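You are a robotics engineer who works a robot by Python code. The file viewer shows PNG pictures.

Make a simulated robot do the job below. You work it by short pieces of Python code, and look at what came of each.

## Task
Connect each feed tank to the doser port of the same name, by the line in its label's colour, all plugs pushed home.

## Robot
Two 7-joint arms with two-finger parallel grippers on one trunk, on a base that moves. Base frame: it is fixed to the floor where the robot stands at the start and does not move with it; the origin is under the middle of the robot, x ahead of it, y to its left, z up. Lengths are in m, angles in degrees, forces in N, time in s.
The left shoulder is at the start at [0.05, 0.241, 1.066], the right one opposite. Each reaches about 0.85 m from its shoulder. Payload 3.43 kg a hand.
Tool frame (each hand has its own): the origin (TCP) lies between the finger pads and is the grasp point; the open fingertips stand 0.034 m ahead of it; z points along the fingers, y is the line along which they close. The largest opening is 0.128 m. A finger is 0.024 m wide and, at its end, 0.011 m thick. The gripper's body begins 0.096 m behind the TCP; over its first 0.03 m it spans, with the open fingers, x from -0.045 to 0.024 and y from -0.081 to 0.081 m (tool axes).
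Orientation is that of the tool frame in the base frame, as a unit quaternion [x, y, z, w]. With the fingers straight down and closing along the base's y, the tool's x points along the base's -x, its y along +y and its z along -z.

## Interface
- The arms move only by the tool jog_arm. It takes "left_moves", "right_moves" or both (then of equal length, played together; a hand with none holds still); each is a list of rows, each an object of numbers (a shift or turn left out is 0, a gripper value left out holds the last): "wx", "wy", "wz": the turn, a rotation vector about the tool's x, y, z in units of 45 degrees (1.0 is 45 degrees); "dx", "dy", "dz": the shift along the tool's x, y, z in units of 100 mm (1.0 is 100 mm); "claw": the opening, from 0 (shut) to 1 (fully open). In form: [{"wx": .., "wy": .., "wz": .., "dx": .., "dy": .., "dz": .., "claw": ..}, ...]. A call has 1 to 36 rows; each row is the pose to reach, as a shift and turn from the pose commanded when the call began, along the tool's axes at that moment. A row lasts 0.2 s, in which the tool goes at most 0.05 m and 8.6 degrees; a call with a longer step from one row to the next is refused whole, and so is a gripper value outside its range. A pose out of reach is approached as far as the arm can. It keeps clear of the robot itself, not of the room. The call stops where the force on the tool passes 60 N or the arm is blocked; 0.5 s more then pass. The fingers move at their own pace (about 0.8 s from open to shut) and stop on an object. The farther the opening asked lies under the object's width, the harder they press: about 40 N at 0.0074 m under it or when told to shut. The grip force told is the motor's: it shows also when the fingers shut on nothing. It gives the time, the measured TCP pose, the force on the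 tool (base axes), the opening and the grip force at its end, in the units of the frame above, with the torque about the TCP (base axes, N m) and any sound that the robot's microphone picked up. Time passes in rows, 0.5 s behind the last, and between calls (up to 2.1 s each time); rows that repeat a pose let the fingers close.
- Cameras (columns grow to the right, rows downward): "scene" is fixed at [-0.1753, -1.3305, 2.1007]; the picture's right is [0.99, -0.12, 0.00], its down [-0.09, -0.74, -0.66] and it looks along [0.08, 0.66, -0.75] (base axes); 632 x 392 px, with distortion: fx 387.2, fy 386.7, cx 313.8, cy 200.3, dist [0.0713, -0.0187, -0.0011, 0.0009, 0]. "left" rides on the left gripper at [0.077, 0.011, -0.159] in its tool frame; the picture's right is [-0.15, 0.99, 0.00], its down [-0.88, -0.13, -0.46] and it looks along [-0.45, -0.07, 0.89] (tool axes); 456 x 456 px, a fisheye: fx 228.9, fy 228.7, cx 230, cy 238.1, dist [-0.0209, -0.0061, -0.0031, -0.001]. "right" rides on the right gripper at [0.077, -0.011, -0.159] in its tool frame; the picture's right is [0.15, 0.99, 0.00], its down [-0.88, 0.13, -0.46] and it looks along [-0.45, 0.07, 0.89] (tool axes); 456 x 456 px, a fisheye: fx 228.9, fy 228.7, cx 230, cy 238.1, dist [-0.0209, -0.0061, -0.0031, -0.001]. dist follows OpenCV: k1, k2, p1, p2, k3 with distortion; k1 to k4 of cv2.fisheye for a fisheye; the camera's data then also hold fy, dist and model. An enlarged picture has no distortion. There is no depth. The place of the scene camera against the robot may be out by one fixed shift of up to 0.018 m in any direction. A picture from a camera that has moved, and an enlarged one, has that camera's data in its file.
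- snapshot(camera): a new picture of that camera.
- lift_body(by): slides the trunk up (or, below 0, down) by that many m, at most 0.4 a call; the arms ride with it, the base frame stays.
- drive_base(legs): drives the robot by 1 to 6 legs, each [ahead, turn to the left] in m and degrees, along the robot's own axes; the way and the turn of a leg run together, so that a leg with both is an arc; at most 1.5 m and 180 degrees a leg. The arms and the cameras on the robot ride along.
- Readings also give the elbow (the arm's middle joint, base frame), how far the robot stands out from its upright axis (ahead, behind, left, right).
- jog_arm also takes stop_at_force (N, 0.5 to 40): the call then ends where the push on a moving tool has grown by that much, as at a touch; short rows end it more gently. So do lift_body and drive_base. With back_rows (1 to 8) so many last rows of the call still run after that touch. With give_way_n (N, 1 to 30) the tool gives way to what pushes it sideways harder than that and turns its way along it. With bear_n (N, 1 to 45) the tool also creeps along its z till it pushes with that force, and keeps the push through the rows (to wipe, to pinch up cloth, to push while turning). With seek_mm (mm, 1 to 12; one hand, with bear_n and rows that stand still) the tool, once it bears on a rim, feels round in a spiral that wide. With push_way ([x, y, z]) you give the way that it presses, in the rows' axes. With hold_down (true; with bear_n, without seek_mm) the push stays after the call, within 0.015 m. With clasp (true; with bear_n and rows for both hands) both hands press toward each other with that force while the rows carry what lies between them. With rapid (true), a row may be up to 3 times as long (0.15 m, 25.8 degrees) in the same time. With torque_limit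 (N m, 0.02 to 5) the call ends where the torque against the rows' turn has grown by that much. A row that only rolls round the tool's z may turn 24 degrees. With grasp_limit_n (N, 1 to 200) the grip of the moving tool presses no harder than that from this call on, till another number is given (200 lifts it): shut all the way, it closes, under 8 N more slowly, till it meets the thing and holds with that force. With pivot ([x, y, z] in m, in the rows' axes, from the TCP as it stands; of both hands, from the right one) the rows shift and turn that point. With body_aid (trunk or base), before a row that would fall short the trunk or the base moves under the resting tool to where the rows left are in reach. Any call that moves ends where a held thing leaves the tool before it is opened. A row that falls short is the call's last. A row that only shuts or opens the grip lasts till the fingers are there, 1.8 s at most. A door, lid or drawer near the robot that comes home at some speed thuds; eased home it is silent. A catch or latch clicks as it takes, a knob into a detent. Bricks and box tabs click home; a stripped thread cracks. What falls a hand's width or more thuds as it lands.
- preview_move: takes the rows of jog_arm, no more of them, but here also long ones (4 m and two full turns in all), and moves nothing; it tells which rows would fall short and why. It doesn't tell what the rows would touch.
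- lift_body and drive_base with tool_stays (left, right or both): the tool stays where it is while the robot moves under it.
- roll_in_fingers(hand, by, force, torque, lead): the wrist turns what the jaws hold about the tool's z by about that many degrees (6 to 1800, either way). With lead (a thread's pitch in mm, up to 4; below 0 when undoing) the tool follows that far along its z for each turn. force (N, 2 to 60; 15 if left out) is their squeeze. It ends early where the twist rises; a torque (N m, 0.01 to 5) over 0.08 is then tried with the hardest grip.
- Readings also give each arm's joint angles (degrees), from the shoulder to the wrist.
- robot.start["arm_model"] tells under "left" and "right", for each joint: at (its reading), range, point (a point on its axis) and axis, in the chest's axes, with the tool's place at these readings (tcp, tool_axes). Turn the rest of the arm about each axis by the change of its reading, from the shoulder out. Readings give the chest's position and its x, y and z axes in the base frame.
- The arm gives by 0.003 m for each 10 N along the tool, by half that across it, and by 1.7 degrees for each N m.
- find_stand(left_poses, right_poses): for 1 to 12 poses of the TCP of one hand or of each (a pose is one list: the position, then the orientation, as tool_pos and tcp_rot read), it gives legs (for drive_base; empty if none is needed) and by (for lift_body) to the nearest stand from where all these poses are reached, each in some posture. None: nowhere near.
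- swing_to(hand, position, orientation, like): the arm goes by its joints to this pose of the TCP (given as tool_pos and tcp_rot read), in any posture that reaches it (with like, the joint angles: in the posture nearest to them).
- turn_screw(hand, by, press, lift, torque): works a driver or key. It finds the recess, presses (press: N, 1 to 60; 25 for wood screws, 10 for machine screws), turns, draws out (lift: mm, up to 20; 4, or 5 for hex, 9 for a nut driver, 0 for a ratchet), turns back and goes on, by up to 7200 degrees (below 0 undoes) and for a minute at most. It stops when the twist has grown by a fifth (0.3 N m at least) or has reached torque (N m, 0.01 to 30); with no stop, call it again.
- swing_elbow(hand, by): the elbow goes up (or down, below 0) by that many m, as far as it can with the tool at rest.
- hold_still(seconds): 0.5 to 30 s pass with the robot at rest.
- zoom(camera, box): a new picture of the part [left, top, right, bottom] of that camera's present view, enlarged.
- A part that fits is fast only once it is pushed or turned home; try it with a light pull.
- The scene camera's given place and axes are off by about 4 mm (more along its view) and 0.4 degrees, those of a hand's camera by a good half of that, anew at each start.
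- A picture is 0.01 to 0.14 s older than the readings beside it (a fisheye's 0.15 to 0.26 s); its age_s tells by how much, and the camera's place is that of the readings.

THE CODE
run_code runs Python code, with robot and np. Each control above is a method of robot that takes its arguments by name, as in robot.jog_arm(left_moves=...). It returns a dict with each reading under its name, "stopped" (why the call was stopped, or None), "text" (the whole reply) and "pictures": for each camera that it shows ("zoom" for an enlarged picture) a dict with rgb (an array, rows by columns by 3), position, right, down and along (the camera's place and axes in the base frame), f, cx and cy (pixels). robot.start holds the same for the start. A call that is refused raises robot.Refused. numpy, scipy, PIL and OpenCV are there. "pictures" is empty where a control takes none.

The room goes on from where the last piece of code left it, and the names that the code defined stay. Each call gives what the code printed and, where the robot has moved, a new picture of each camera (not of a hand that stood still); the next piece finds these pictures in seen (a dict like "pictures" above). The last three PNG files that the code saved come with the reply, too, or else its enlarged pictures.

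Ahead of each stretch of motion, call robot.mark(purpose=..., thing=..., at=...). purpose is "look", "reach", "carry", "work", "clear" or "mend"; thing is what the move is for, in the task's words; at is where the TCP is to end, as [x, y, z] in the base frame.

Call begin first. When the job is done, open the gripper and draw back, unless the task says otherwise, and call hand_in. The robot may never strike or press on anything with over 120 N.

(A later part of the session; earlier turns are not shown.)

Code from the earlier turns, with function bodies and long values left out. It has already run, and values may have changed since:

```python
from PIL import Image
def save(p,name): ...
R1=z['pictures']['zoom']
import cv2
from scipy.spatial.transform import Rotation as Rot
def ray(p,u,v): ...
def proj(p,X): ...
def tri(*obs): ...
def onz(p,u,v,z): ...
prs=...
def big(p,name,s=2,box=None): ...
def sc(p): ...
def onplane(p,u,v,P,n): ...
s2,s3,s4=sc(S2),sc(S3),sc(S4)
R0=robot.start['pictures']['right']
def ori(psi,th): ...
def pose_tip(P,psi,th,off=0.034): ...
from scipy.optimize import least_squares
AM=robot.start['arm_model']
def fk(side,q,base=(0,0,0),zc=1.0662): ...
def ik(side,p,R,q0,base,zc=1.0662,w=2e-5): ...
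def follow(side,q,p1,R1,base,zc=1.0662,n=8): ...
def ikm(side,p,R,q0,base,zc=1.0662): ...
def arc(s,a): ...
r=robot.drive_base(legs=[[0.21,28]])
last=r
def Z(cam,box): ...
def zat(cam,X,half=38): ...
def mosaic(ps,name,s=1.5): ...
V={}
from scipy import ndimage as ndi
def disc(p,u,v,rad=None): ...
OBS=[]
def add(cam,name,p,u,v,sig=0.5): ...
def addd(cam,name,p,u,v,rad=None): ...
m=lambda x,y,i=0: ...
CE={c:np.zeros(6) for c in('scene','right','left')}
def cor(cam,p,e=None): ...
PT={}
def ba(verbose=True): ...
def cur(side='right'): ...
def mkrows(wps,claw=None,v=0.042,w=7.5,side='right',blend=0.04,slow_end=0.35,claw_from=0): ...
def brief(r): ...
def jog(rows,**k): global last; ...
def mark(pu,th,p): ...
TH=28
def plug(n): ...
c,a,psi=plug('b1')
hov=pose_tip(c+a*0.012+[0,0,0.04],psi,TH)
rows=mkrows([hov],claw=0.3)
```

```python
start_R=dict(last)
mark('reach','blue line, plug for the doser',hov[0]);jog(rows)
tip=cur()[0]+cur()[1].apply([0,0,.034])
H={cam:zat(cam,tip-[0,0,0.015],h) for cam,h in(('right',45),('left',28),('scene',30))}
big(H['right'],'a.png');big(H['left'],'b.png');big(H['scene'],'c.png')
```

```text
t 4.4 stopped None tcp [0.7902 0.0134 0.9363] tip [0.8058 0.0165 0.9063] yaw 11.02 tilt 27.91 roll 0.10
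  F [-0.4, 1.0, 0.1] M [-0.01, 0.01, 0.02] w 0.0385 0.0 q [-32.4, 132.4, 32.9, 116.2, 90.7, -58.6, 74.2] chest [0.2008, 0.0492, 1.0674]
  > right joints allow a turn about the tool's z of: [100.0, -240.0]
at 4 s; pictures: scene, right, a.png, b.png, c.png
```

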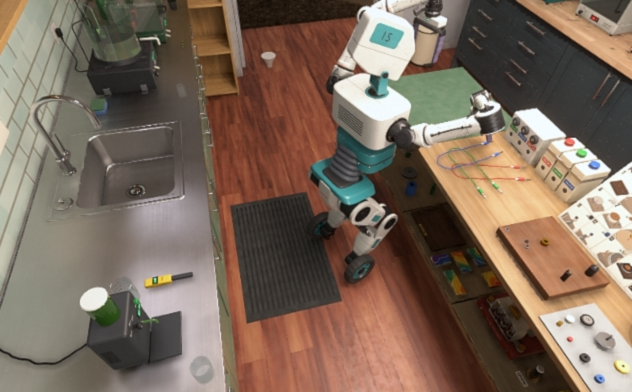

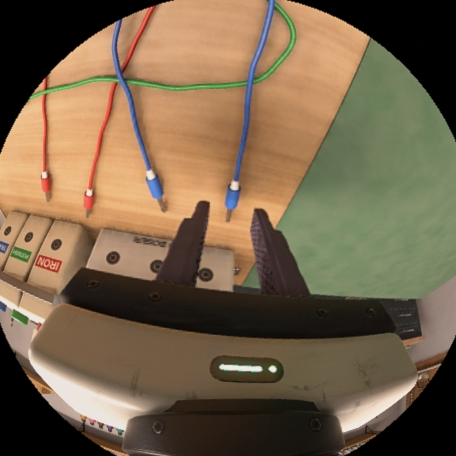

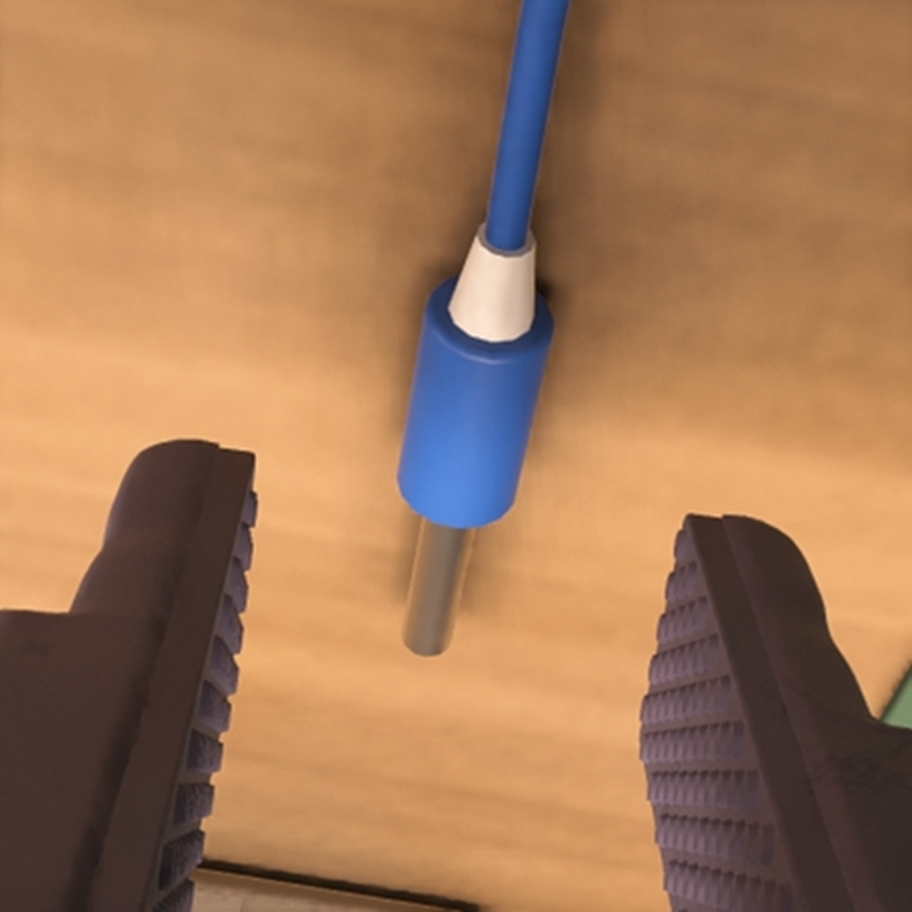

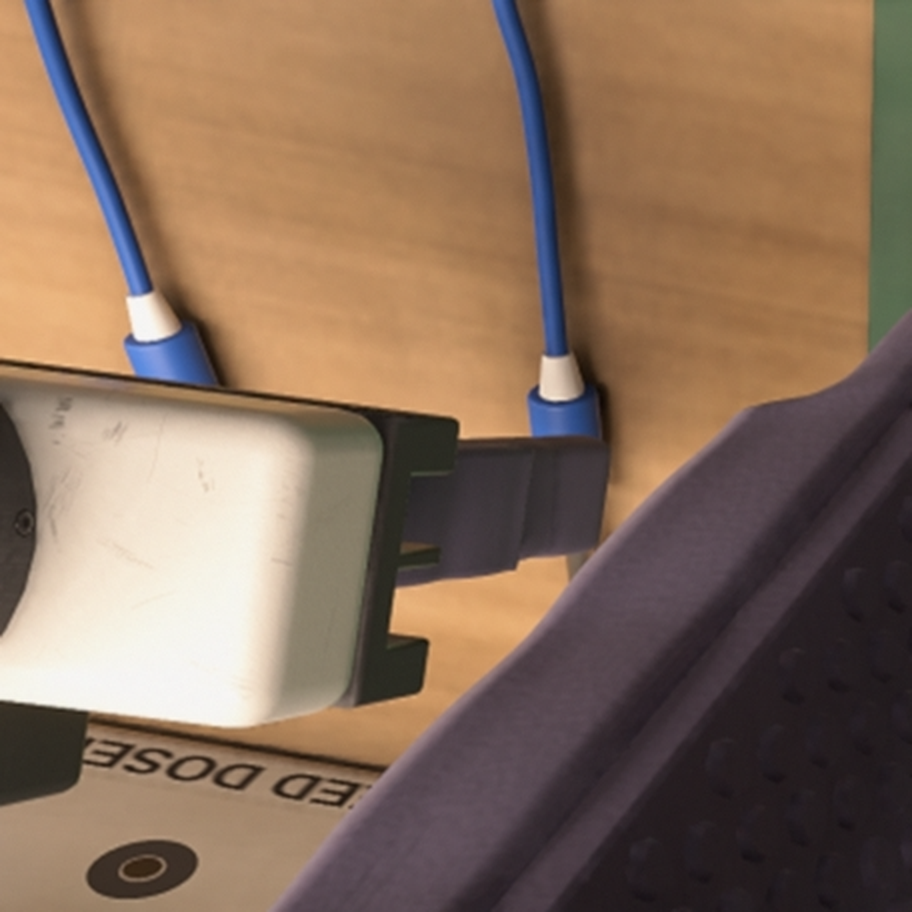

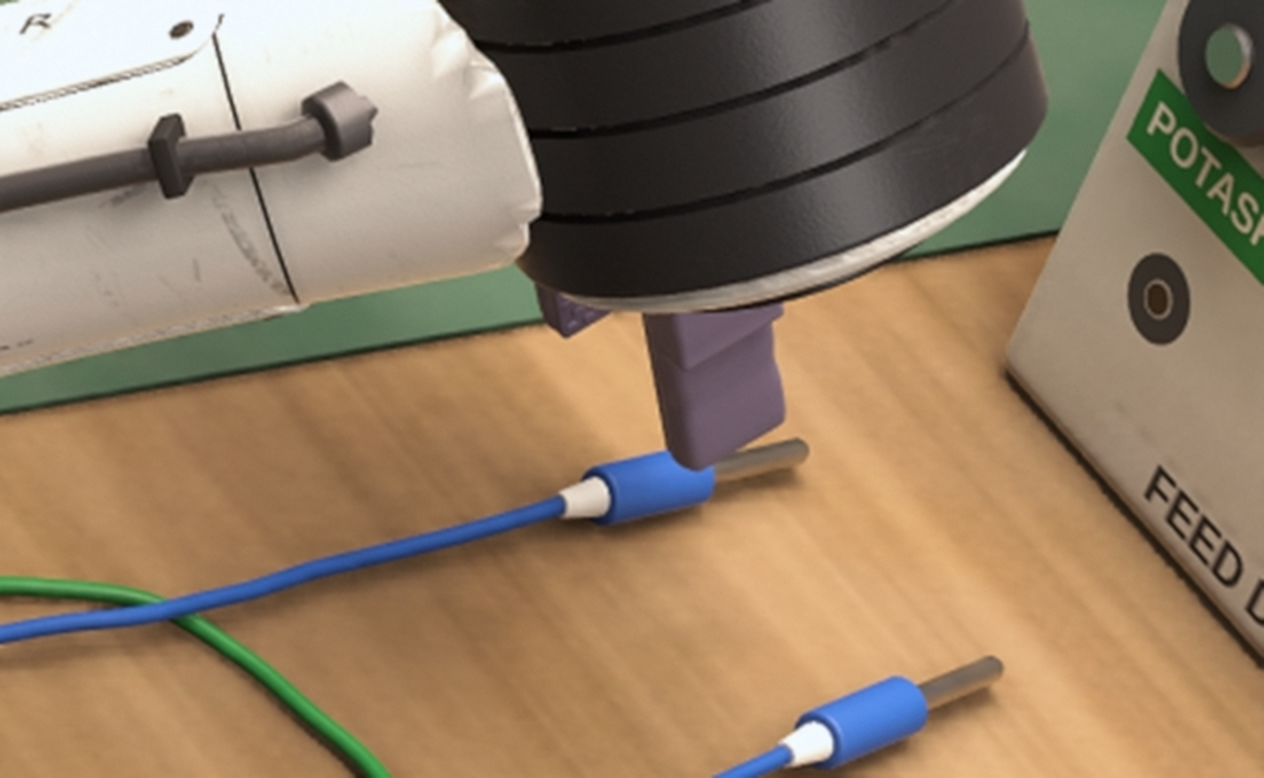

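```python
SOCK=['dP','dT','dI','tI','tP','tT']
def look_socks(names=SOCK,cam='right',keep=True):
    out=[]
    for n in names:
        p=zat(cam,PT[n],19);u,v=proj(cor(cam,p),PT[n])[0];out.append(p)
        t=np.linspace(0,2*np.pi,40,endpoint=False);yv=np.array([-np.sin(.132),np.cos(.132),0])
        ring=proj(cor(cam,p),PT[n]+0.0105*(np.outer(np.cos(t),yv)+np.outer(np.sin(t),[0,0,1])));e=cv2.fitEllipse(ring.astype(np.float32))
        try:
            a,b,ax,q=disc(p,u,v,int(max(e[1])*0.75))
        except Exception as ex: print(n,'none');continue
        ratio=ax/np.array(e[1]);ok=abs(q-1)<0.004 and np.all(abs(ratio-1)<0.09) and abs(ratio[0]-ratio[1])<0.03
        a-=e[0][0]-u;b-=e[0][1]-v
        o,d=ray(cor(cam,p),a,b);print(n,'off mm',(np.linalg.norm(np.cross(PT[n]-o,d))*1e3).round(1),ratio.round(3),round(q,3),ok)
        if ok and keep: add(cam,n,p,a,b,0.25)
    return out
ps=look_socks();mosaic(ps,'a.png',0.5)
h=lambda x,y:(x/2-.25,y/2-.25)
add('right','b1c',H['right'],*h(507,236),.4);add('right','b1t',H['right'],*h(427,638),.6)
Q=[zat('right',(PT[n+'c']+PT[n+'t'])/2,30) for n in('b2','r1','r2')]
mosaic(Q,'b.png',1)
def intool(X):
    p,R=cur();return R.inv().apply(X-p)
def ontool(cam,p,u,v,axis,val):
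    P,R=cur();n=R.apply(np.eye(3)[axis]);return intool(onplane(cor(cam,p),u,v,P+n*val,n))
ba()
print(ontool('right',H['right'],*h(255,452),2,.034),ontool('right',H['right'],*h(688,515),2,.034))
for x in [(609,440),(598,549),(533,447),(518,568)]: print(ontool('left',H['left'],*h(*x),1,0.0275))
for x in [(697,470),(786,420),(688,368),(782,316)]: print(ontool('scene',H['scene'],*h(*x),1,-0.0275))
```

```text
dP off mm 5.1 [1.423 1.47 ] 0.729 False
dT off mm 5.8 [1.542 1.488] 0.807 False
dI off mm 0.7 [0.992 0.99 ] 1.0 True
tI off mm 1.1 [0.993 0.994] 1.0 True
tP off mm 0.9 [0.991 0.994] 1.0 True
tT off mm 0.8 [0.991 0.997] 1.0 True
b1c [0.7941 0.0148 0.8666] [1.  1.2 1.6] [0.2 0.3 0.2 0.1]
b1t [0.8565 0.0269 0.867 ] [1.3 1.4 1.9] [0.3 0.6 0.3]
b2c [ 0.8096 -0.0731  0.8672] [1.  1.4 1.6] [0.1 0.1 0.2]
b2t [ 0.8689 -0.0502  0.8668] [1.1 1.4 1.6] [0.2 0.2 0.5]
dI [ 0.9417 -0.1092  0.9099] [0.9 1.5 1.3] [0. 0. 0. 0.]
dP [0.9243 0.0212 0.91  ] [0.9 1.4 1.3] [0.1 0.1]
dT [ 0.933  -0.044   0.9099] [0.9 1.4 1.3] [0.1 0.2 0.3]
g1c [ 0.6648 -0.2598  0.8676] [1.2 1.6 1.8] [0.1 0.3 0.4]
g1t [ 0.6753 -0.3242  0.8658] [1.2 1.8 1.8] [0.3 0.3 0.8]
g2c [ 0.7389 -0.2383  0.8681] [1.3 1.9 2.6] [0.1 0.3]
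g2t [ 0.7525 -0.3013  0.8668] [1.4 2.2 2.8] [0.1 0.3]
r1c [ 0.861  -0.1517  0.8662] [1.1 1.5 1.7] [0.2 0.6 0.1]
r1t [ 0.9234 -0.1672  0.8664] [1.2 1.7 1.7] [0.4 0.6]
r2c [ 0.8462 -0.2273  0.8664] [1.1 1.6 1.8] [0.1 0.3]
r2t [ 0.9097 -0.2404  0.8663] [1.2 1.7 1.7] [0.1 0.4]
tI [ 0.9556 -0.2143  0.9098] [0.8 1.6 1.3] [0.1 0.1 0.3 0.  0.2]
tP [ 0.9648 -0.2837  0.9098] [0.7 1.7 1.3] [0.1 0.1 0. ]
tT [ 0.974  -0.3531  0.9098] [0.8 1.8 1.3] [0.1 0.2 0.1]
{'scene': array([ 0.0014, -0.0049, -0.0047, -0.0046,  0.0005, -0.0057]), 'right': array([-0.0008, -0.0009,  0.0001,  0.0011,  0.0011, -0.    ]), 'left': array([ 0.0002,  0.0001, -0.0014, -0.0018, -0.001 , -0.0017])}
[ 0.0128 -0.0209  0.034 ] [0.0127 0.0194 0.034 ]
[0.0143 0.0275 0.0312]
[-0.0093  0.0275  0.0335]
[ 0.0133  0.0275 -0.0007]
[-0.0113  0.0275  0.0004]
[ 0.0101 -0.0275  0.0371]
[-0.0117 -0.0275  0.0378]
[ 0.0081 -0.0275  0.0004]
[-0.0145 -0.0275  0.0014]
at 4 s; pictures: a.png, b.png
```

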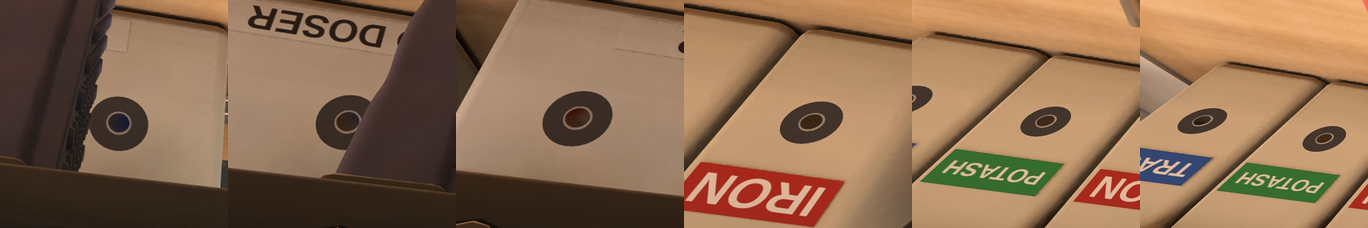

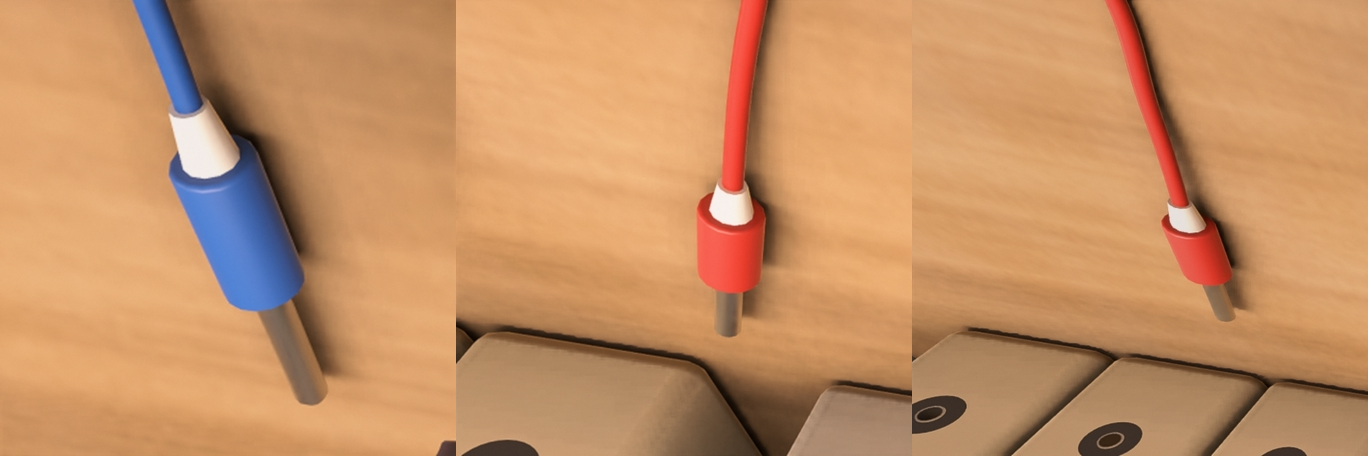

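```python
add('right','b2c',Q[0],188,105,.5);add('right','b2t',Q[0],311,394,.7);add('right','r1c',Q[1],733-456,185,.5);add('right','r1t',Q[1],728-456,331,.7);add('right','r2c',Q[2],1180-912,203,.5);add('right','r2t',Q[2],1224-912,317,.7)
FIX=[]
def addfix(cam,p,u,v,X,sig): FIX.append((cam,{k:x for k,x in p.items() if k!='rgb'},u,v,X,sig))
P_,R_=cur()
mid=(ontool('right',H['right'],*h(255,452),2,.034)+ontool('right',H['right'],*h(688,515),2,.034))/2
uv=proj(cor('right',H['right']),P_+R_.apply(mid))[0];addfix('right',H['right'],*uv,P_+R_.apply([0.0122,0,0.034]),0.4)
def ba(verbose=True):
    names=sorted({o[1] for o in OBS if sum(x[1]==o[1] for x in OBS)>1});ob=[o for o in OBS if o[1] in names]
    X0=np.array([tri(*[(o[2],o[3],o[4]) for o in ob if o[1]==n])[0] for n in names]);cams=list(CE)
    Bs=np.array([np.stack([o[2]['right'],o[2]['down'],o[2]['along']],1) for o in ob]);Os=np.array([o[2]['position'] for o in ob])
    Ds=np.array([B.T@ray(o[2],o[3],o[4])[1] for o,B in zip(ob,Bs)]);ci=np.array([cams.index(o[0]) for o in ob]);ni=np.array([names.index(o[1]) for o in ob]);sg=np.array([o[5] for o in ob])*1e-3
    pri=np.array([[.008]*3+[.005]*3,[.0018]*3+[.003]*3,[.0018]*3+[.003]*3])
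    def res(x):
        E=x[:18].reshape(3,6);X=x[18:].reshape(-1,3)
        d=np.einsum('nij,nj->ni',Bs,Rot.from_rotvec(E[ci,3:]).apply(Ds));o=Os+np.einsum('nij,nj->ni',Bs,E[ci,:3])
        return np.cross(X[ni]-o,d)
    def f(x):
        X=x[18:].reshape(-1,3);ex=[]
        for grp in (['dP','dT','dI'],['tI','tP','tT']):
            a,b,c=[X[names.index(n)] for n in grp];ex+=list((a+c-2*b)/2e-4)+[(a[2]-c[2])/2e-4]
        for cam,p,u,v,Xf,s_ in FIX:
            i=cams.index(cam);o,d=ray(cor(cam,p,x[6*i:6*i+6]),u,v);ex+=list(np.cross(Xf-o,d)/s_*1e3)
        return np.r_[(res(x)/sg[:,None]).ravel(),(x[:18].reshape(3,6)/pri).ravel(),ex]
    s=least_squares(f,np.r_[np.zeros(18),X0.ravel()],x_scale=1e-3,loss='soft_l1',f_scale=2)
    sd=np.sqrt(np.diag(np.linalg.inv(s.jac.T@s.jac)))
    for i,c in enumerate(cams): CE[c]=s.x[6*i:6*i+6]
    e=np.linalg.norm(res(s.x),axis=1)*1e3
    for i,n in enumerate(names):
        PT[n]=s.x[18+3*i:21+3*i]
        if verbose is True or (verbose and n in verbose): print(n,PT[n],(sd[18+3*i:21+3*i]*1e3).round(1),e[ni==i].round(1))
    if verbose: print(CE)
ba()
K=tri((cor('right',V['right','dos']),*m(292,475)),(cor('left',V['left','dos']),*m(973,406,1)),(cor('scene',s3),607/2,227/2));print(K)
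PSI=np.degrees(np.arctan2((PT['tT']-PT['dP'])[0],-(PT['tT']-PT['dP'])[1]));AX=np.array([np.cos(np.radians(PSI)),np.sin(np.radians(PSI)),0]);LAT=np.cross([0,0,1],AX);print(PSI,(K[0]-PT['dT'])@AX,(K[0]-PT['dT'])[2])
```

```text
b1c [0.7939 0.0155 0.8673] [0.9 0.5 1.1] [0.3 0.3 0.2 0.2]
b1t [0.8563 0.0276 0.8678] [1.2 0.7 1.4] [0.4 0.5 0.3]
b2c [ 0.8095 -0.0723  0.8679] [0.9 0.6 1.1] [0.1 0.2 0.2 0.2]
b2t [ 0.8686 -0.0493  0.8678] [0.9 0.6 1. ] [0.1 0.3 0.6 0.3]
dI [ 0.9415 -0.1084  0.9108] [0.7 0.6 0.6] [0.  0.1 0.  0.1]
dP [0.924  0.022  0.9108] [0.7 0.6 0.7] [0.1 0.1]
dT [ 0.9327 -0.0432  0.9108] [0.7 0.6 0.6] [0.1 0.2 0.2]
g1c [ 0.6648 -0.2589  0.8684] [1.  0.8 1.5] [0.1 0.2 0.3]
g1t [ 0.6754 -0.3233  0.8666] [1.  1.  1.6] [0.3 0.4 0.9]
g2c [ 0.7388 -0.2375  0.8687] [1.2 1.4 2.4] [0.1 0.3]
g2t [ 0.7525 -0.3005  0.8674] [1.3 1.7 2.6] [0.1 0.3]
r1c [ 0.8611 -0.1506  0.8668] [0.9 0.8 1. ] [0.4 0.5 0.  0.4]
r1t [ 0.9235 -0.1659  0.8677] [1.1 0.9 1. ] [1.  0.4 0.7]
r2c [ 0.8466 -0.2263  0.8665] [0.9 0.9 1. ] [0.5 0.4 0.4]
r2t [ 0.9094 -0.2394  0.8676] [1.  0.9 1. ] [0.2 0.5 0.3]
tI [ 0.9553 -0.2134  0.9106] [0.6 0.8 0.6] [0.1 0.1 0.2 0.  0.1]
tP [ 0.9645 -0.2827  0.9106] [0.6 0.8 0.6] [0.1 0.2 0.1]
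tT [ 0.9737 -0.3521  0.9106] [0.7 1.  0.6] [0.  0.2 0.2]
{'scene': array([ 0.002 , -0.0048, -0.0032, -0.0041,  0.0005, -0.0064]), 'right': array([-0.0003, -0.0002, -0.0003,  0.0012,  0.0015, -0.0003]), 'left': array([ 0.0006,  0.0002, -0.0016, -0.0023, -0.001 , -0.0019])}
(array([ 0.9201, -0.045 ,  0.9808]), [0.00039048109483987996, 0.0003705542915727243, 3.2410275626730833e-05])
7.565146827204621 -0.012818651458494977 0.07000026345970056
at 4 s; pictures: none, as the robot has not moved
```

```python
TH=22
PM=[(0,0.003),(0.011,0.0048),(0.011,0.007),(0.037,0.007),(0.037,0.0032),(0.0645,0.0032)]
def circ(c,a,s,r,n=36):
    e1=np.cross(a,[0,0,1]);e1/=np.linalg.norm(e1);e2=np.cross(e1,a);t=np.linspace(0,2*np.pi,n,endpoint=False)
    return c+a*s+r*(np.outer(np.cos(t),e1)+np.outer(np.sin(t),e2))
def overlay(cam,p,plugs=(),pts=(),s=1.5):
    im=cv2.resize(p['rgb'],None,fx=s,fy=s,interpolation=cv2.INTER_CUBIC);q=cor(cam,p)
    f=lambda X:np.round(((proj(q,X)+.5)*s-.5)*16).astype(np.int32)
    for c,a in plugs:
        for i in (0,2,4):
            hl=cv2.convexHull(f(np.r_[circ(c,a,*PM[i]),circ(c,a,*PM[i+1])]));cv2.polylines(im,[hl],True,(255,255,0),1,cv2.LINE_AA,4)
    for X in pts: cv2.circle(im,tuple(int(x) for x in f(X)[0]),40,(0,255,255),1,cv2.LINE_AA,4)
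    return im
pl=[plug(n)[:2] for n in('b1','b2','g1','g2')]
mosaic([overlay('right',H['right'],pl),overlay('right',V['right','blue'],pl)],'a.png',1);mosaic([overlay('scene',H['scene'],pl),overlay('right',V['right','green'],pl)],'b.png',1)
```

```text
at 4 s; pictures: a.png, b.png
```

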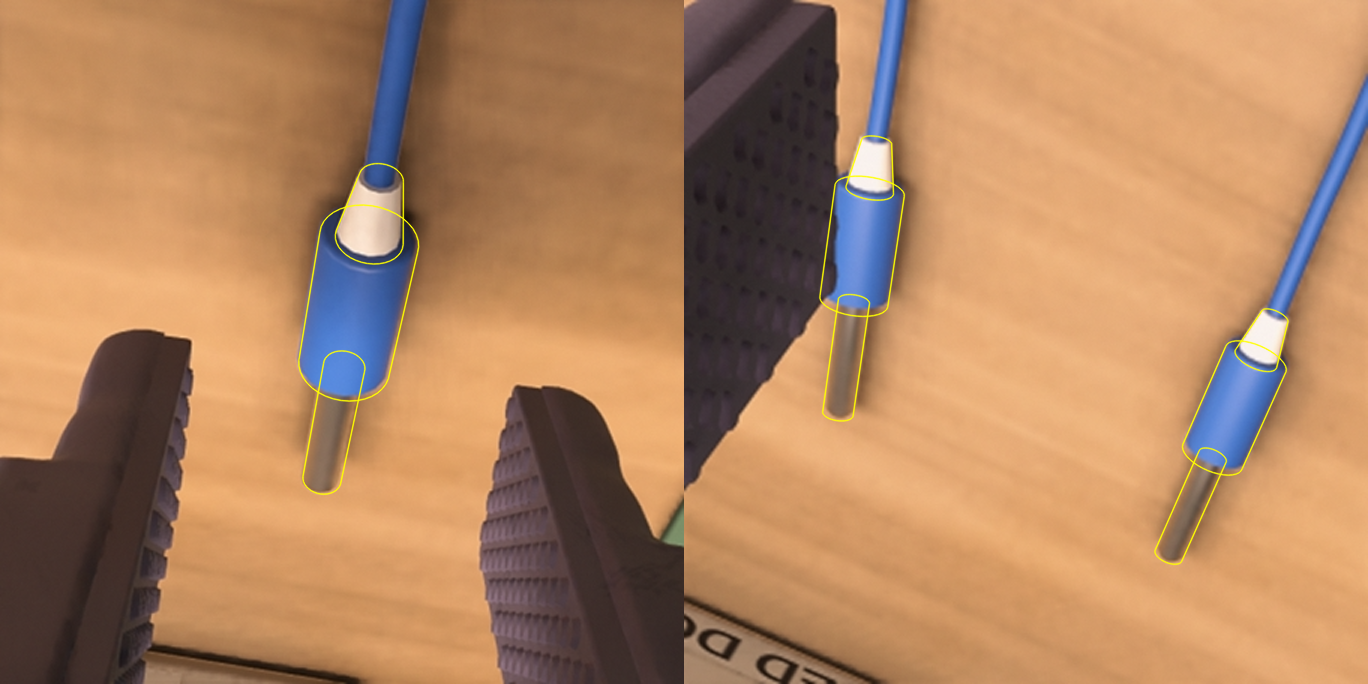

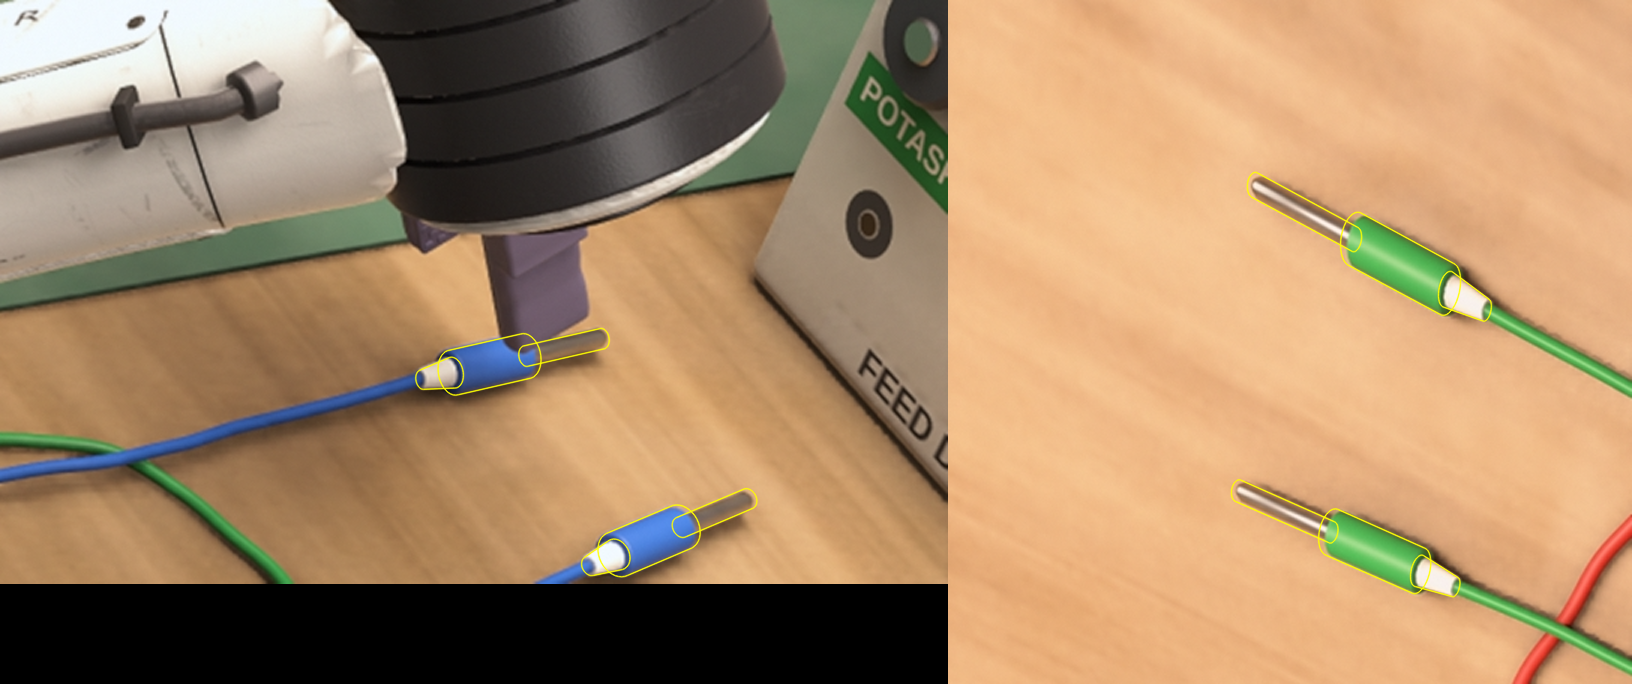

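```python
PM=[(0,0.0028),(0.011,0.0044),(0.011,0.0067),(0.036,0.0067),(0.036,0.003),(0.064,0.003)]
ZP=0.8675;ZG=0.8660;SG=0.0215
c,a,psi=plug('b1');g=c+a*SG;g[2]=ZG;G=pose_tip(g,psi,TH)
mark('reach','blue line, plug for the doser',G[0])
jog(mkrows([G],v=0.02,slow_end=0.2))
H={cam:zat(cam,g,h_) for cam,h_ in(('right',40),('left',22),('scene',22))}
mosaic([overlay('right',H['right'],pl),overlay('left',H['left'],pl)],'a.png',1);big(H['scene'],'b.png')
```

```text
t 5.5 stopped None tcp [0.8015 0.019  0.898 ] tip [0.8141 0.0212 0.8665] yaw 10.92 tilt 22.09 roll -0.38
  F [-0.1, -0.4, 0.2] M [-0.02, 0.02, 0.0] w 0.0385 0.0 q [-40.1, 134.9, 33.5, 109.3, 95.3, -56.6, 69.2] chest [0.2008, 0.0492, 1.0674]
  > right joints allow a turn about the tool's z of: [100.0, -240.0]
at 6 s; pictures: scene, right, a.png, b.png
```

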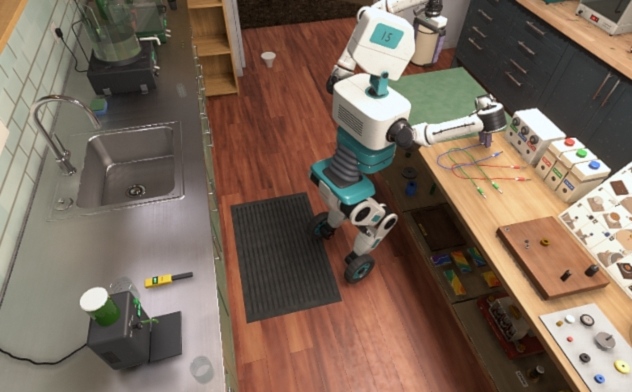

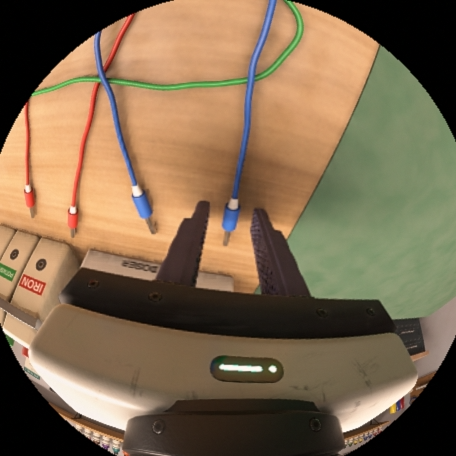

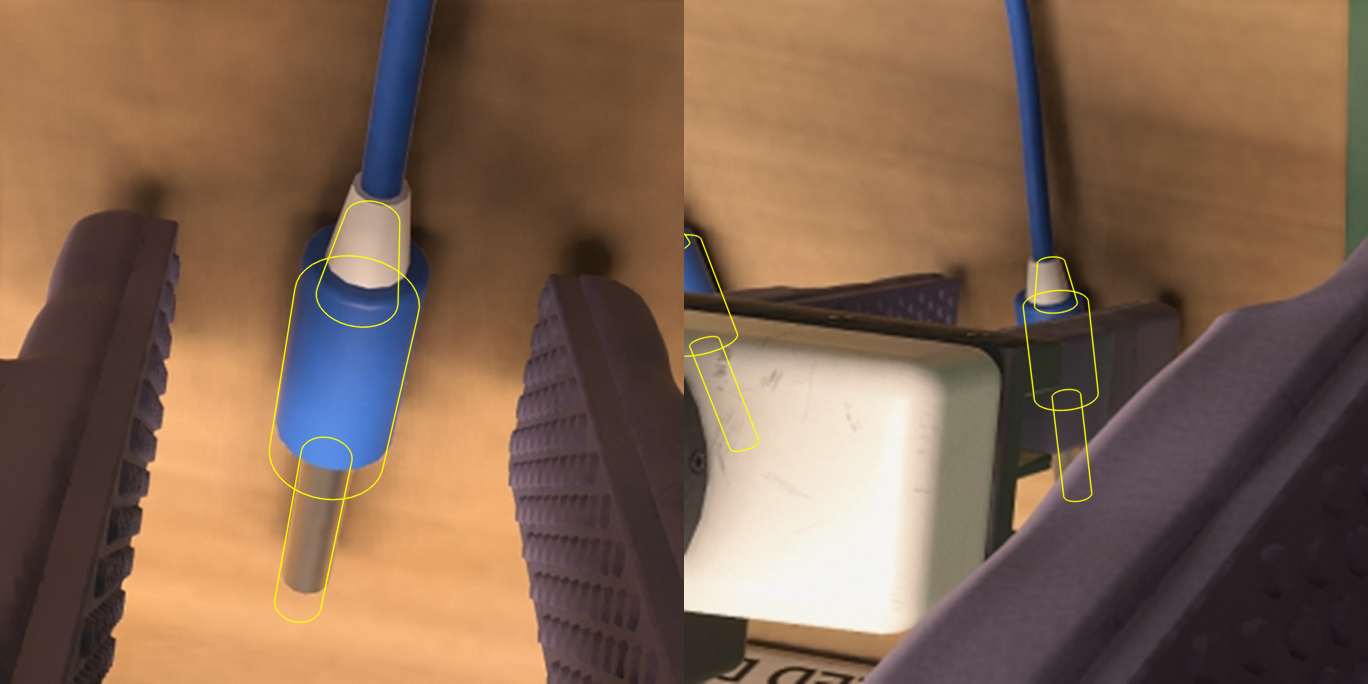

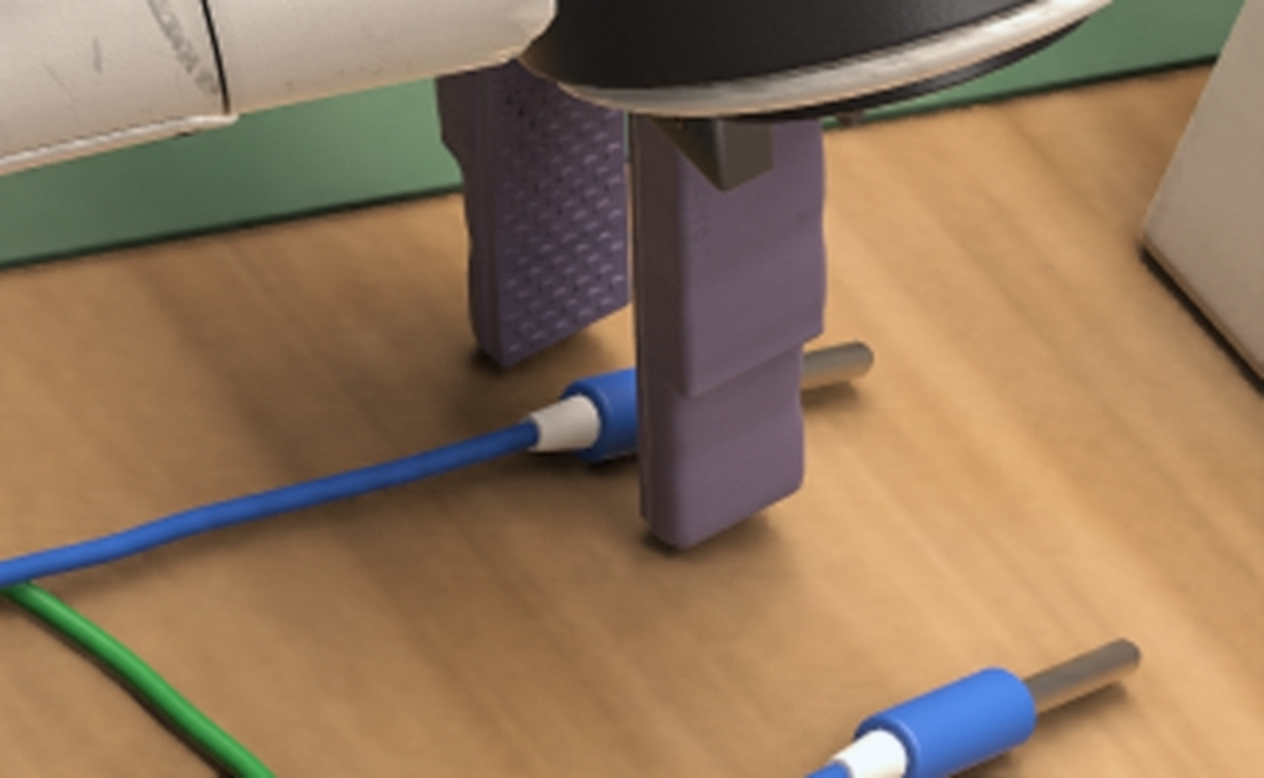

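```python
sn=robot.snapshot(camera='right');print(sn['text'],[k for k in sn]);print(H['right']['position'],H['right']['along'],H['left']['position'],H['left']['along'])
H={cam:zat(cam,g,h_) for cam,h_ in(('right',40),('left',22),('scene',22))}
print(H['right']['position'],H['right']['along'],H['left']['position'],H['left']['along'],V['left','blue']['position'],V['left','blue']['along'])
mosaic([overlay('right',H['right'],pl),overlay('left',H['left'],pl)],'a.png',1);Image.fromarray(overlay('scene',H['scene'],pl)).save('b.png')
ps=look_socks(keep=False)
```

```text
taken ['stopped', 'text', 'taken', 'pictures']
[ 0.6744 -0.0186  1.0169] [ 0.7279  0.2051 -0.6542] [0.4326 0.2387 1.3943] [ 0.43    0.1521 -0.8899]
[ 0.6744 -0.0186  1.0169] [ 0.7279  0.2051 -0.6542] [0.4326 0.2387 1.3943] [ 0.43    0.1521 -0.8899] [0.4325 0.2388 1.3941] [ 0.4296  0.1517 -0.8902]
dP none
dT none
dI off mm 6.1 [0.624 0.994] 0.892 False
tI off mm 4.1 [0.986 0.98 ] 1.0 True
tP off mm 4.2 [0.986 0.978] 1.0 True
tT none
at 6 s; pictures: a.png, b.png
```

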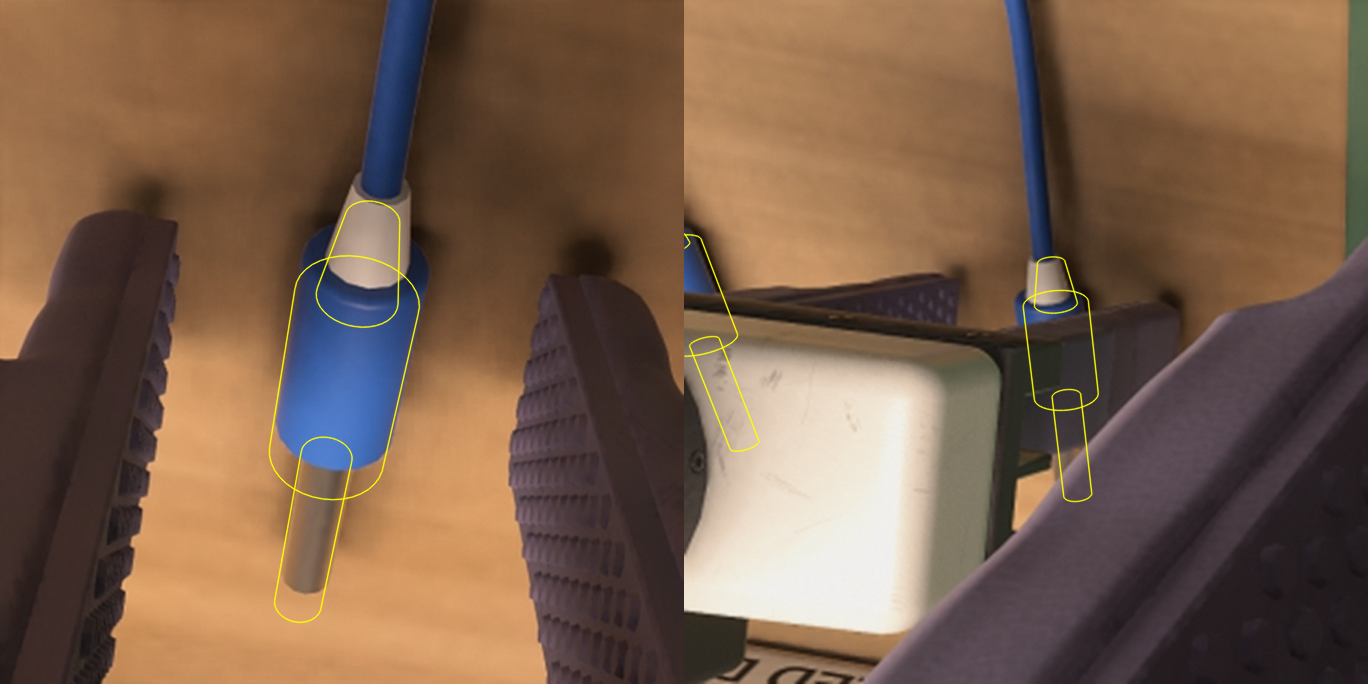

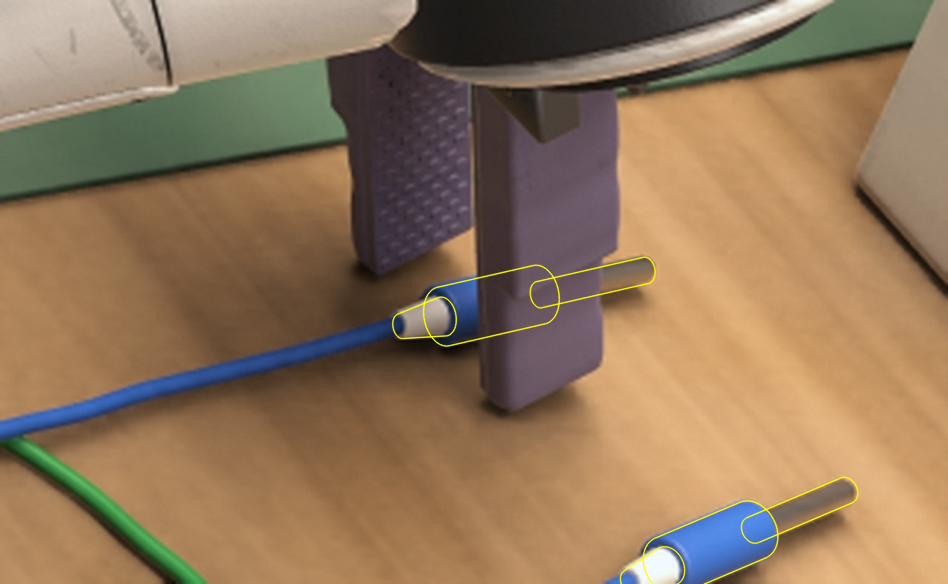

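```python
def fcorners():
    p,R=cur();w=last['right_grip_width']/2
    return [p+R.apply([sx*0.012,sy*(w+t),0.034]) for sx in(1,-1) for sy in(1,-1) for t in(0.001,0.011)]
mosaic([overlay('scene',H['scene'],pl,fcorners()),overlay('right',H['right'],pl,fcorners())],'a.png',1)
print(H['right']['age_s'],H['scene']['age_s'],last['t'],len(mkrows([hov],v=0.02,slow_end=0.2)))
print(G[0],cur()[0],intool(H['right']['position']),cur()[1].inv().apply(H['right']['along']))
```

```text
0.246 0.11 5.5 4
[0.8025 0.0172 0.8975] [0.8015 0.019  0.898 ] [ 0.0776 -0.0136 -0.1597] [-0.4524  0.0678  0.8891]
at 6 s; pictures: a.png
```

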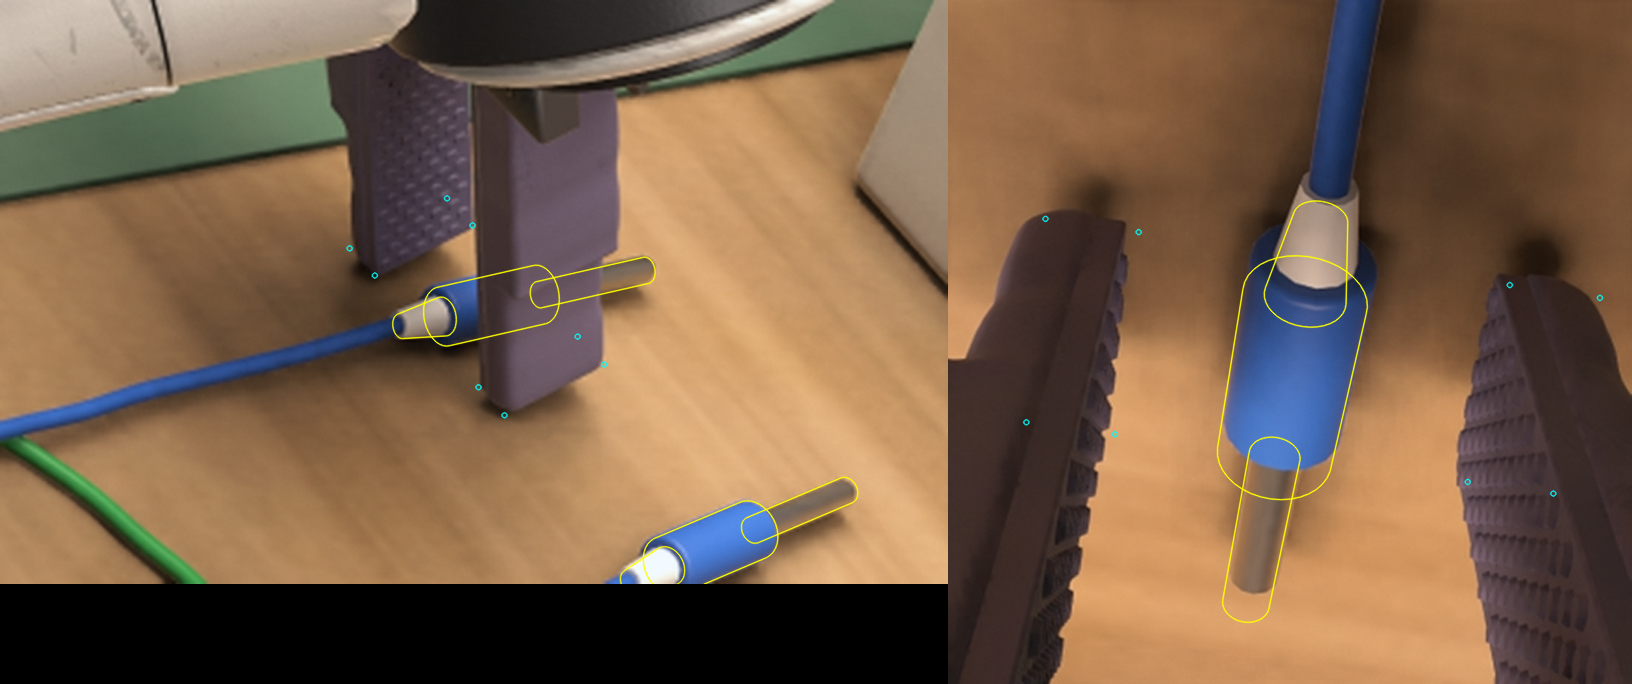

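```python
def camB(p): return np.stack([p['right'],p['down'],p['along']],1)
Rt0=Rot.from_matrix(np.array(AM['right']['tool_axes']).T)
samples=[(Rt0.inv()*Rot.from_matrix(camB(R0))),Rot.from_quat(robot.start['right_tcp_rot']).inv()*Rot.from_matrix(camB(R0)),Rot.from_quat(start_R['right_tcp_rot']).inv()*Rot.from_matrix(camB(V['right','blue'])),R_.inv()*Rot.from_matrix(camB(Q[0])),cur()[1].inv()*Rot.from_matrix(camB(H['right']))]
RCT=Rot.concatenate(samples).mean();print([np.degrees((s_*RCT.inv()).as_rotvec()).round(2) for s_ in samples]);print(RCT.as_matrix().T)
print(R_.inv().apply(Q[0]['position']-P_),Rot.from_quat(start_R['right_tcp_rot']).inv().apply(V['right','blue']['position']-start_R['right_tool_pos']))
PCT=np.array([0.0768,-0.0113,-0.159])
def toolof(p):
    R=Rot.from_matrix(camB(p))*RCT.inv();return np.array(p['position'])-R.apply(PCT),R
_c={}
def cur(side='right'):
    if _c.get('id') is not last: _c['id']=last;_c['v']=toolof(robot.snapshot(camera='right')['pictures']['right'])
    return _c['v']
brief(last);print(G[0])
mark('reach','blue line, plug for the doser',G[0])
jog([{'claw':0.0}])
H={cam:zat(cam,g,h_) for cam,h_ in(('right',40),('left',22),('scene',22))}
mosaic([overlay('scene',H['scene'],pl,fcorners()),overlay('right',H['right'],pl,fcorners())],'a.png',1)
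ps=look_socks(['tI','tP'],keep=False)
```

```text
[array([0.03, 0.  , 0.  ]), array([ 0.01, -0.04, -0.02]), array([0.03, 0.12, 0.01]), array([ 0.04, -0.04,  0.04]), array([-0.1 , -0.04, -0.03])]
[[ 0.1468  0.9892  0.0011]
 [-0.8799  0.1311 -0.4566]
 [-0.4519  0.066   0.8896]]
[ 0.0767 -0.0117 -0.1592] [ 0.0776 -0.0126 -0.1594]
t 5.5 stopped None tcp [0.801  0.0169 0.8985] tip [0.8136 0.0191 0.867 ] yaw 10.98 tilt 22.13 roll -0.30
  F [-0.1, -0.4, 0.2] M [-0.02, 0.02, 0.0] w 0.0385 0.0 q [-40.1, 134.9, 33.5, 109.3, 95.3, -56.6, 69.2] chest [0.2008, 0.0492, 1.0674]
  > right joints allow a turn about the tool's z of: [100.0, -240.0]
[0.8025 0.0172 0.8975]
t 6.3 stopped None tcp [0.8008 0.017  0.8985] tip [0.8134 0.0193 0.867 ] yaw 11.00 tilt 22.15 roll -0.30
  F [-0.5, 0.1, 0.2] M [0.03, 0.02, 0.0] w 0.0125 39.6 q [-40.1, 134.9, 33.5, 109.4, 95.2, -56.6, 69.2] chest [0.2008, 0.0492, 1.0674]
  > right_mean force: [-0.11, -0.02, -0.44]
  > right joints allow a turn about the tool's z of: [100.0, -240.0]
tI off mm 0.6 [0.999 1.   ] 1.0 True
tP off mm 0.7 [0.997 1.001] 1.0 True
at 6 s; pictures: scene, right, a.png
```

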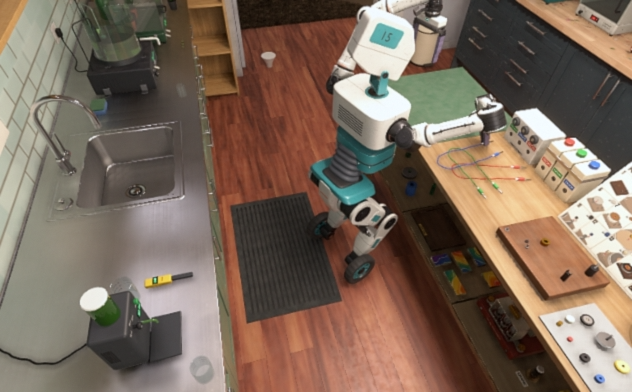

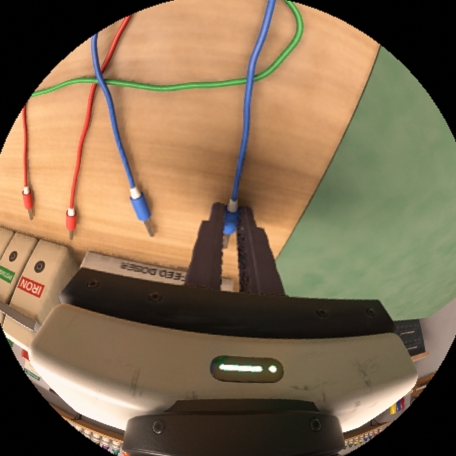

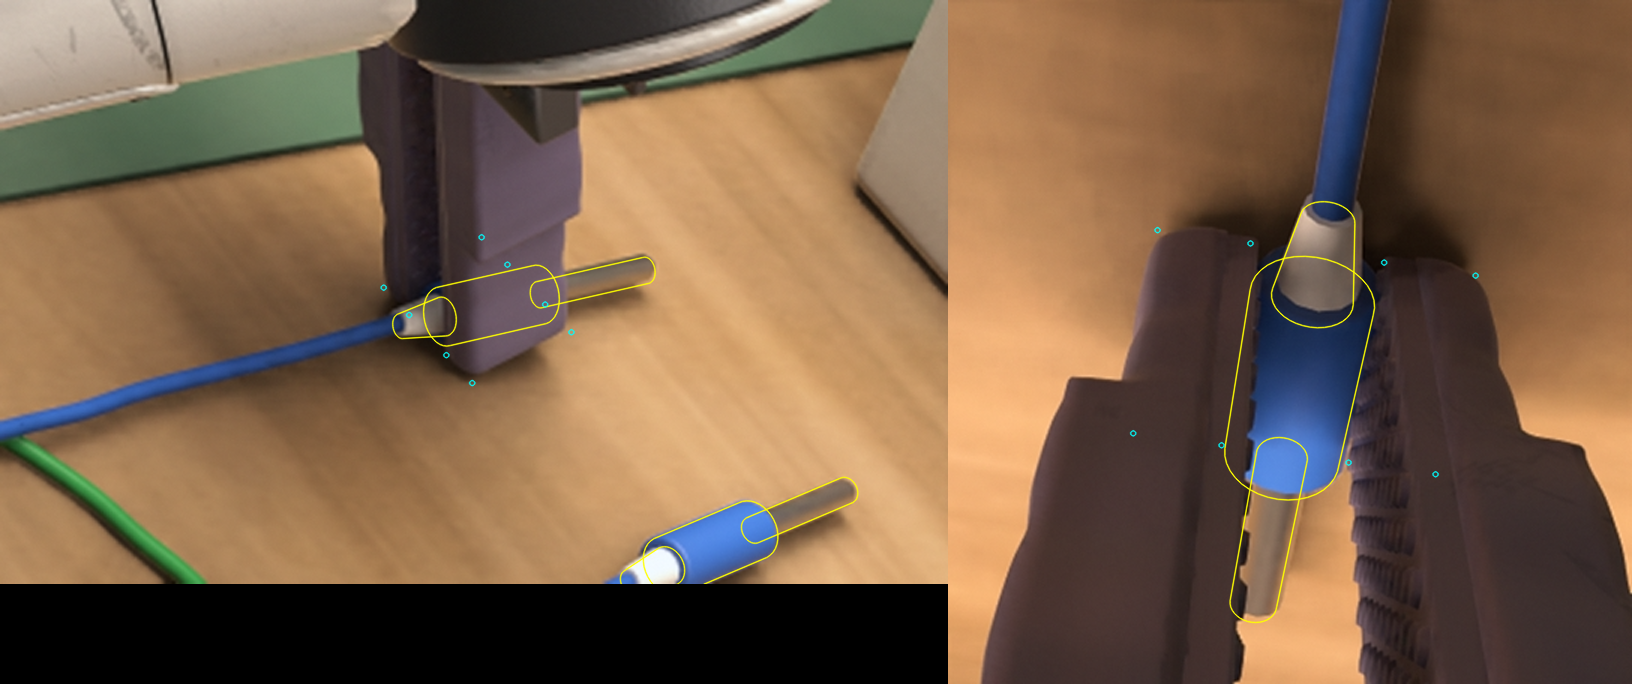

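```python
hp=Q[0]['position']
for i,o in enumerate(OBS):
    if o[0]=='right' and np.allclose(o[2]['position'],hp): OBS[i]=o[:5]+(3.0,)
f0=FIX[0];pp,RR=toolof(f0[1]);FIX[0]=f0[:4]+(pp+RR.apply([0.012,0,0.034]),0.4)
ps=look_socks(['tI','tP','tT'])
GR=dict(H);GRpose=cur()
Q2=[zat('right',(PT[n+'c']+PT[n+'t'])/2,30) for n in('b2','r1','r2')]
mosaic(Q2,'b.png',1);big(H['right'],'a.png')
ba(SOCK+['b1c','b1t','b2c','b2t'])
```

```text
tI off mm 0.6 [0.999 1.   ] 1.0 True
tP off mm 0.7 [0.997 1.001] 1.0 True
tT none
b1c [0.794  0.0152 0.8671] [1.  0.8 1.4] [0.2 0.1 0.4 0.5]
b1t [0.8566 0.0274 0.8666] [1.3 1.  1.9] [0.2 0.5 1.3]
b2c [ 0.8095 -0.0727  0.8675] [0.9 0.9 1.3] [0.1 0.1 0.2 0.5]
b2t [ 0.8687 -0.0499  0.8671] [1.  0.9 1.3] [0.2 0.2 0.5 1. ]
dI [ 0.9414 -0.1088  0.9102] [0.9 1.  0.9] [0.  0.  0.  0.5]
dP [0.924  0.0215 0.9102] [0.8 0.8 0.9] [0.1 0.1]
dT [ 0.9327 -0.0437  0.9102] [0.8 0.9 0.9] [0.1 0.2 0.2]
tI [ 0.9551 -0.2138  0.91  ] [0.8 1.1 0.8] [0.  0.2 0.2 0.  0.8 0. ]
tP [ 0.9644 -0.2831  0.91  ] [0.9 1.3 0.8] [0.1 0.2 0.5 0.1]
tT [ 0.9736 -0.3524  0.91  ] [0.9 1.4 0.8] [0.1 0.1 0.3]
{'scene': array([ 0.0022, -0.0061, -0.0026, -0.0047,  0.0004, -0.0055]), 'right': array([-0.0009,  0.0004,  0.0005,  0.0029,  0.0015,  0.0007]), 'left': array([ 0.0001,  0.0003, -0.001 , -0.002 , -0.001 , -0.0011])}
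at 6 s; pictures: b.png, a.png
```

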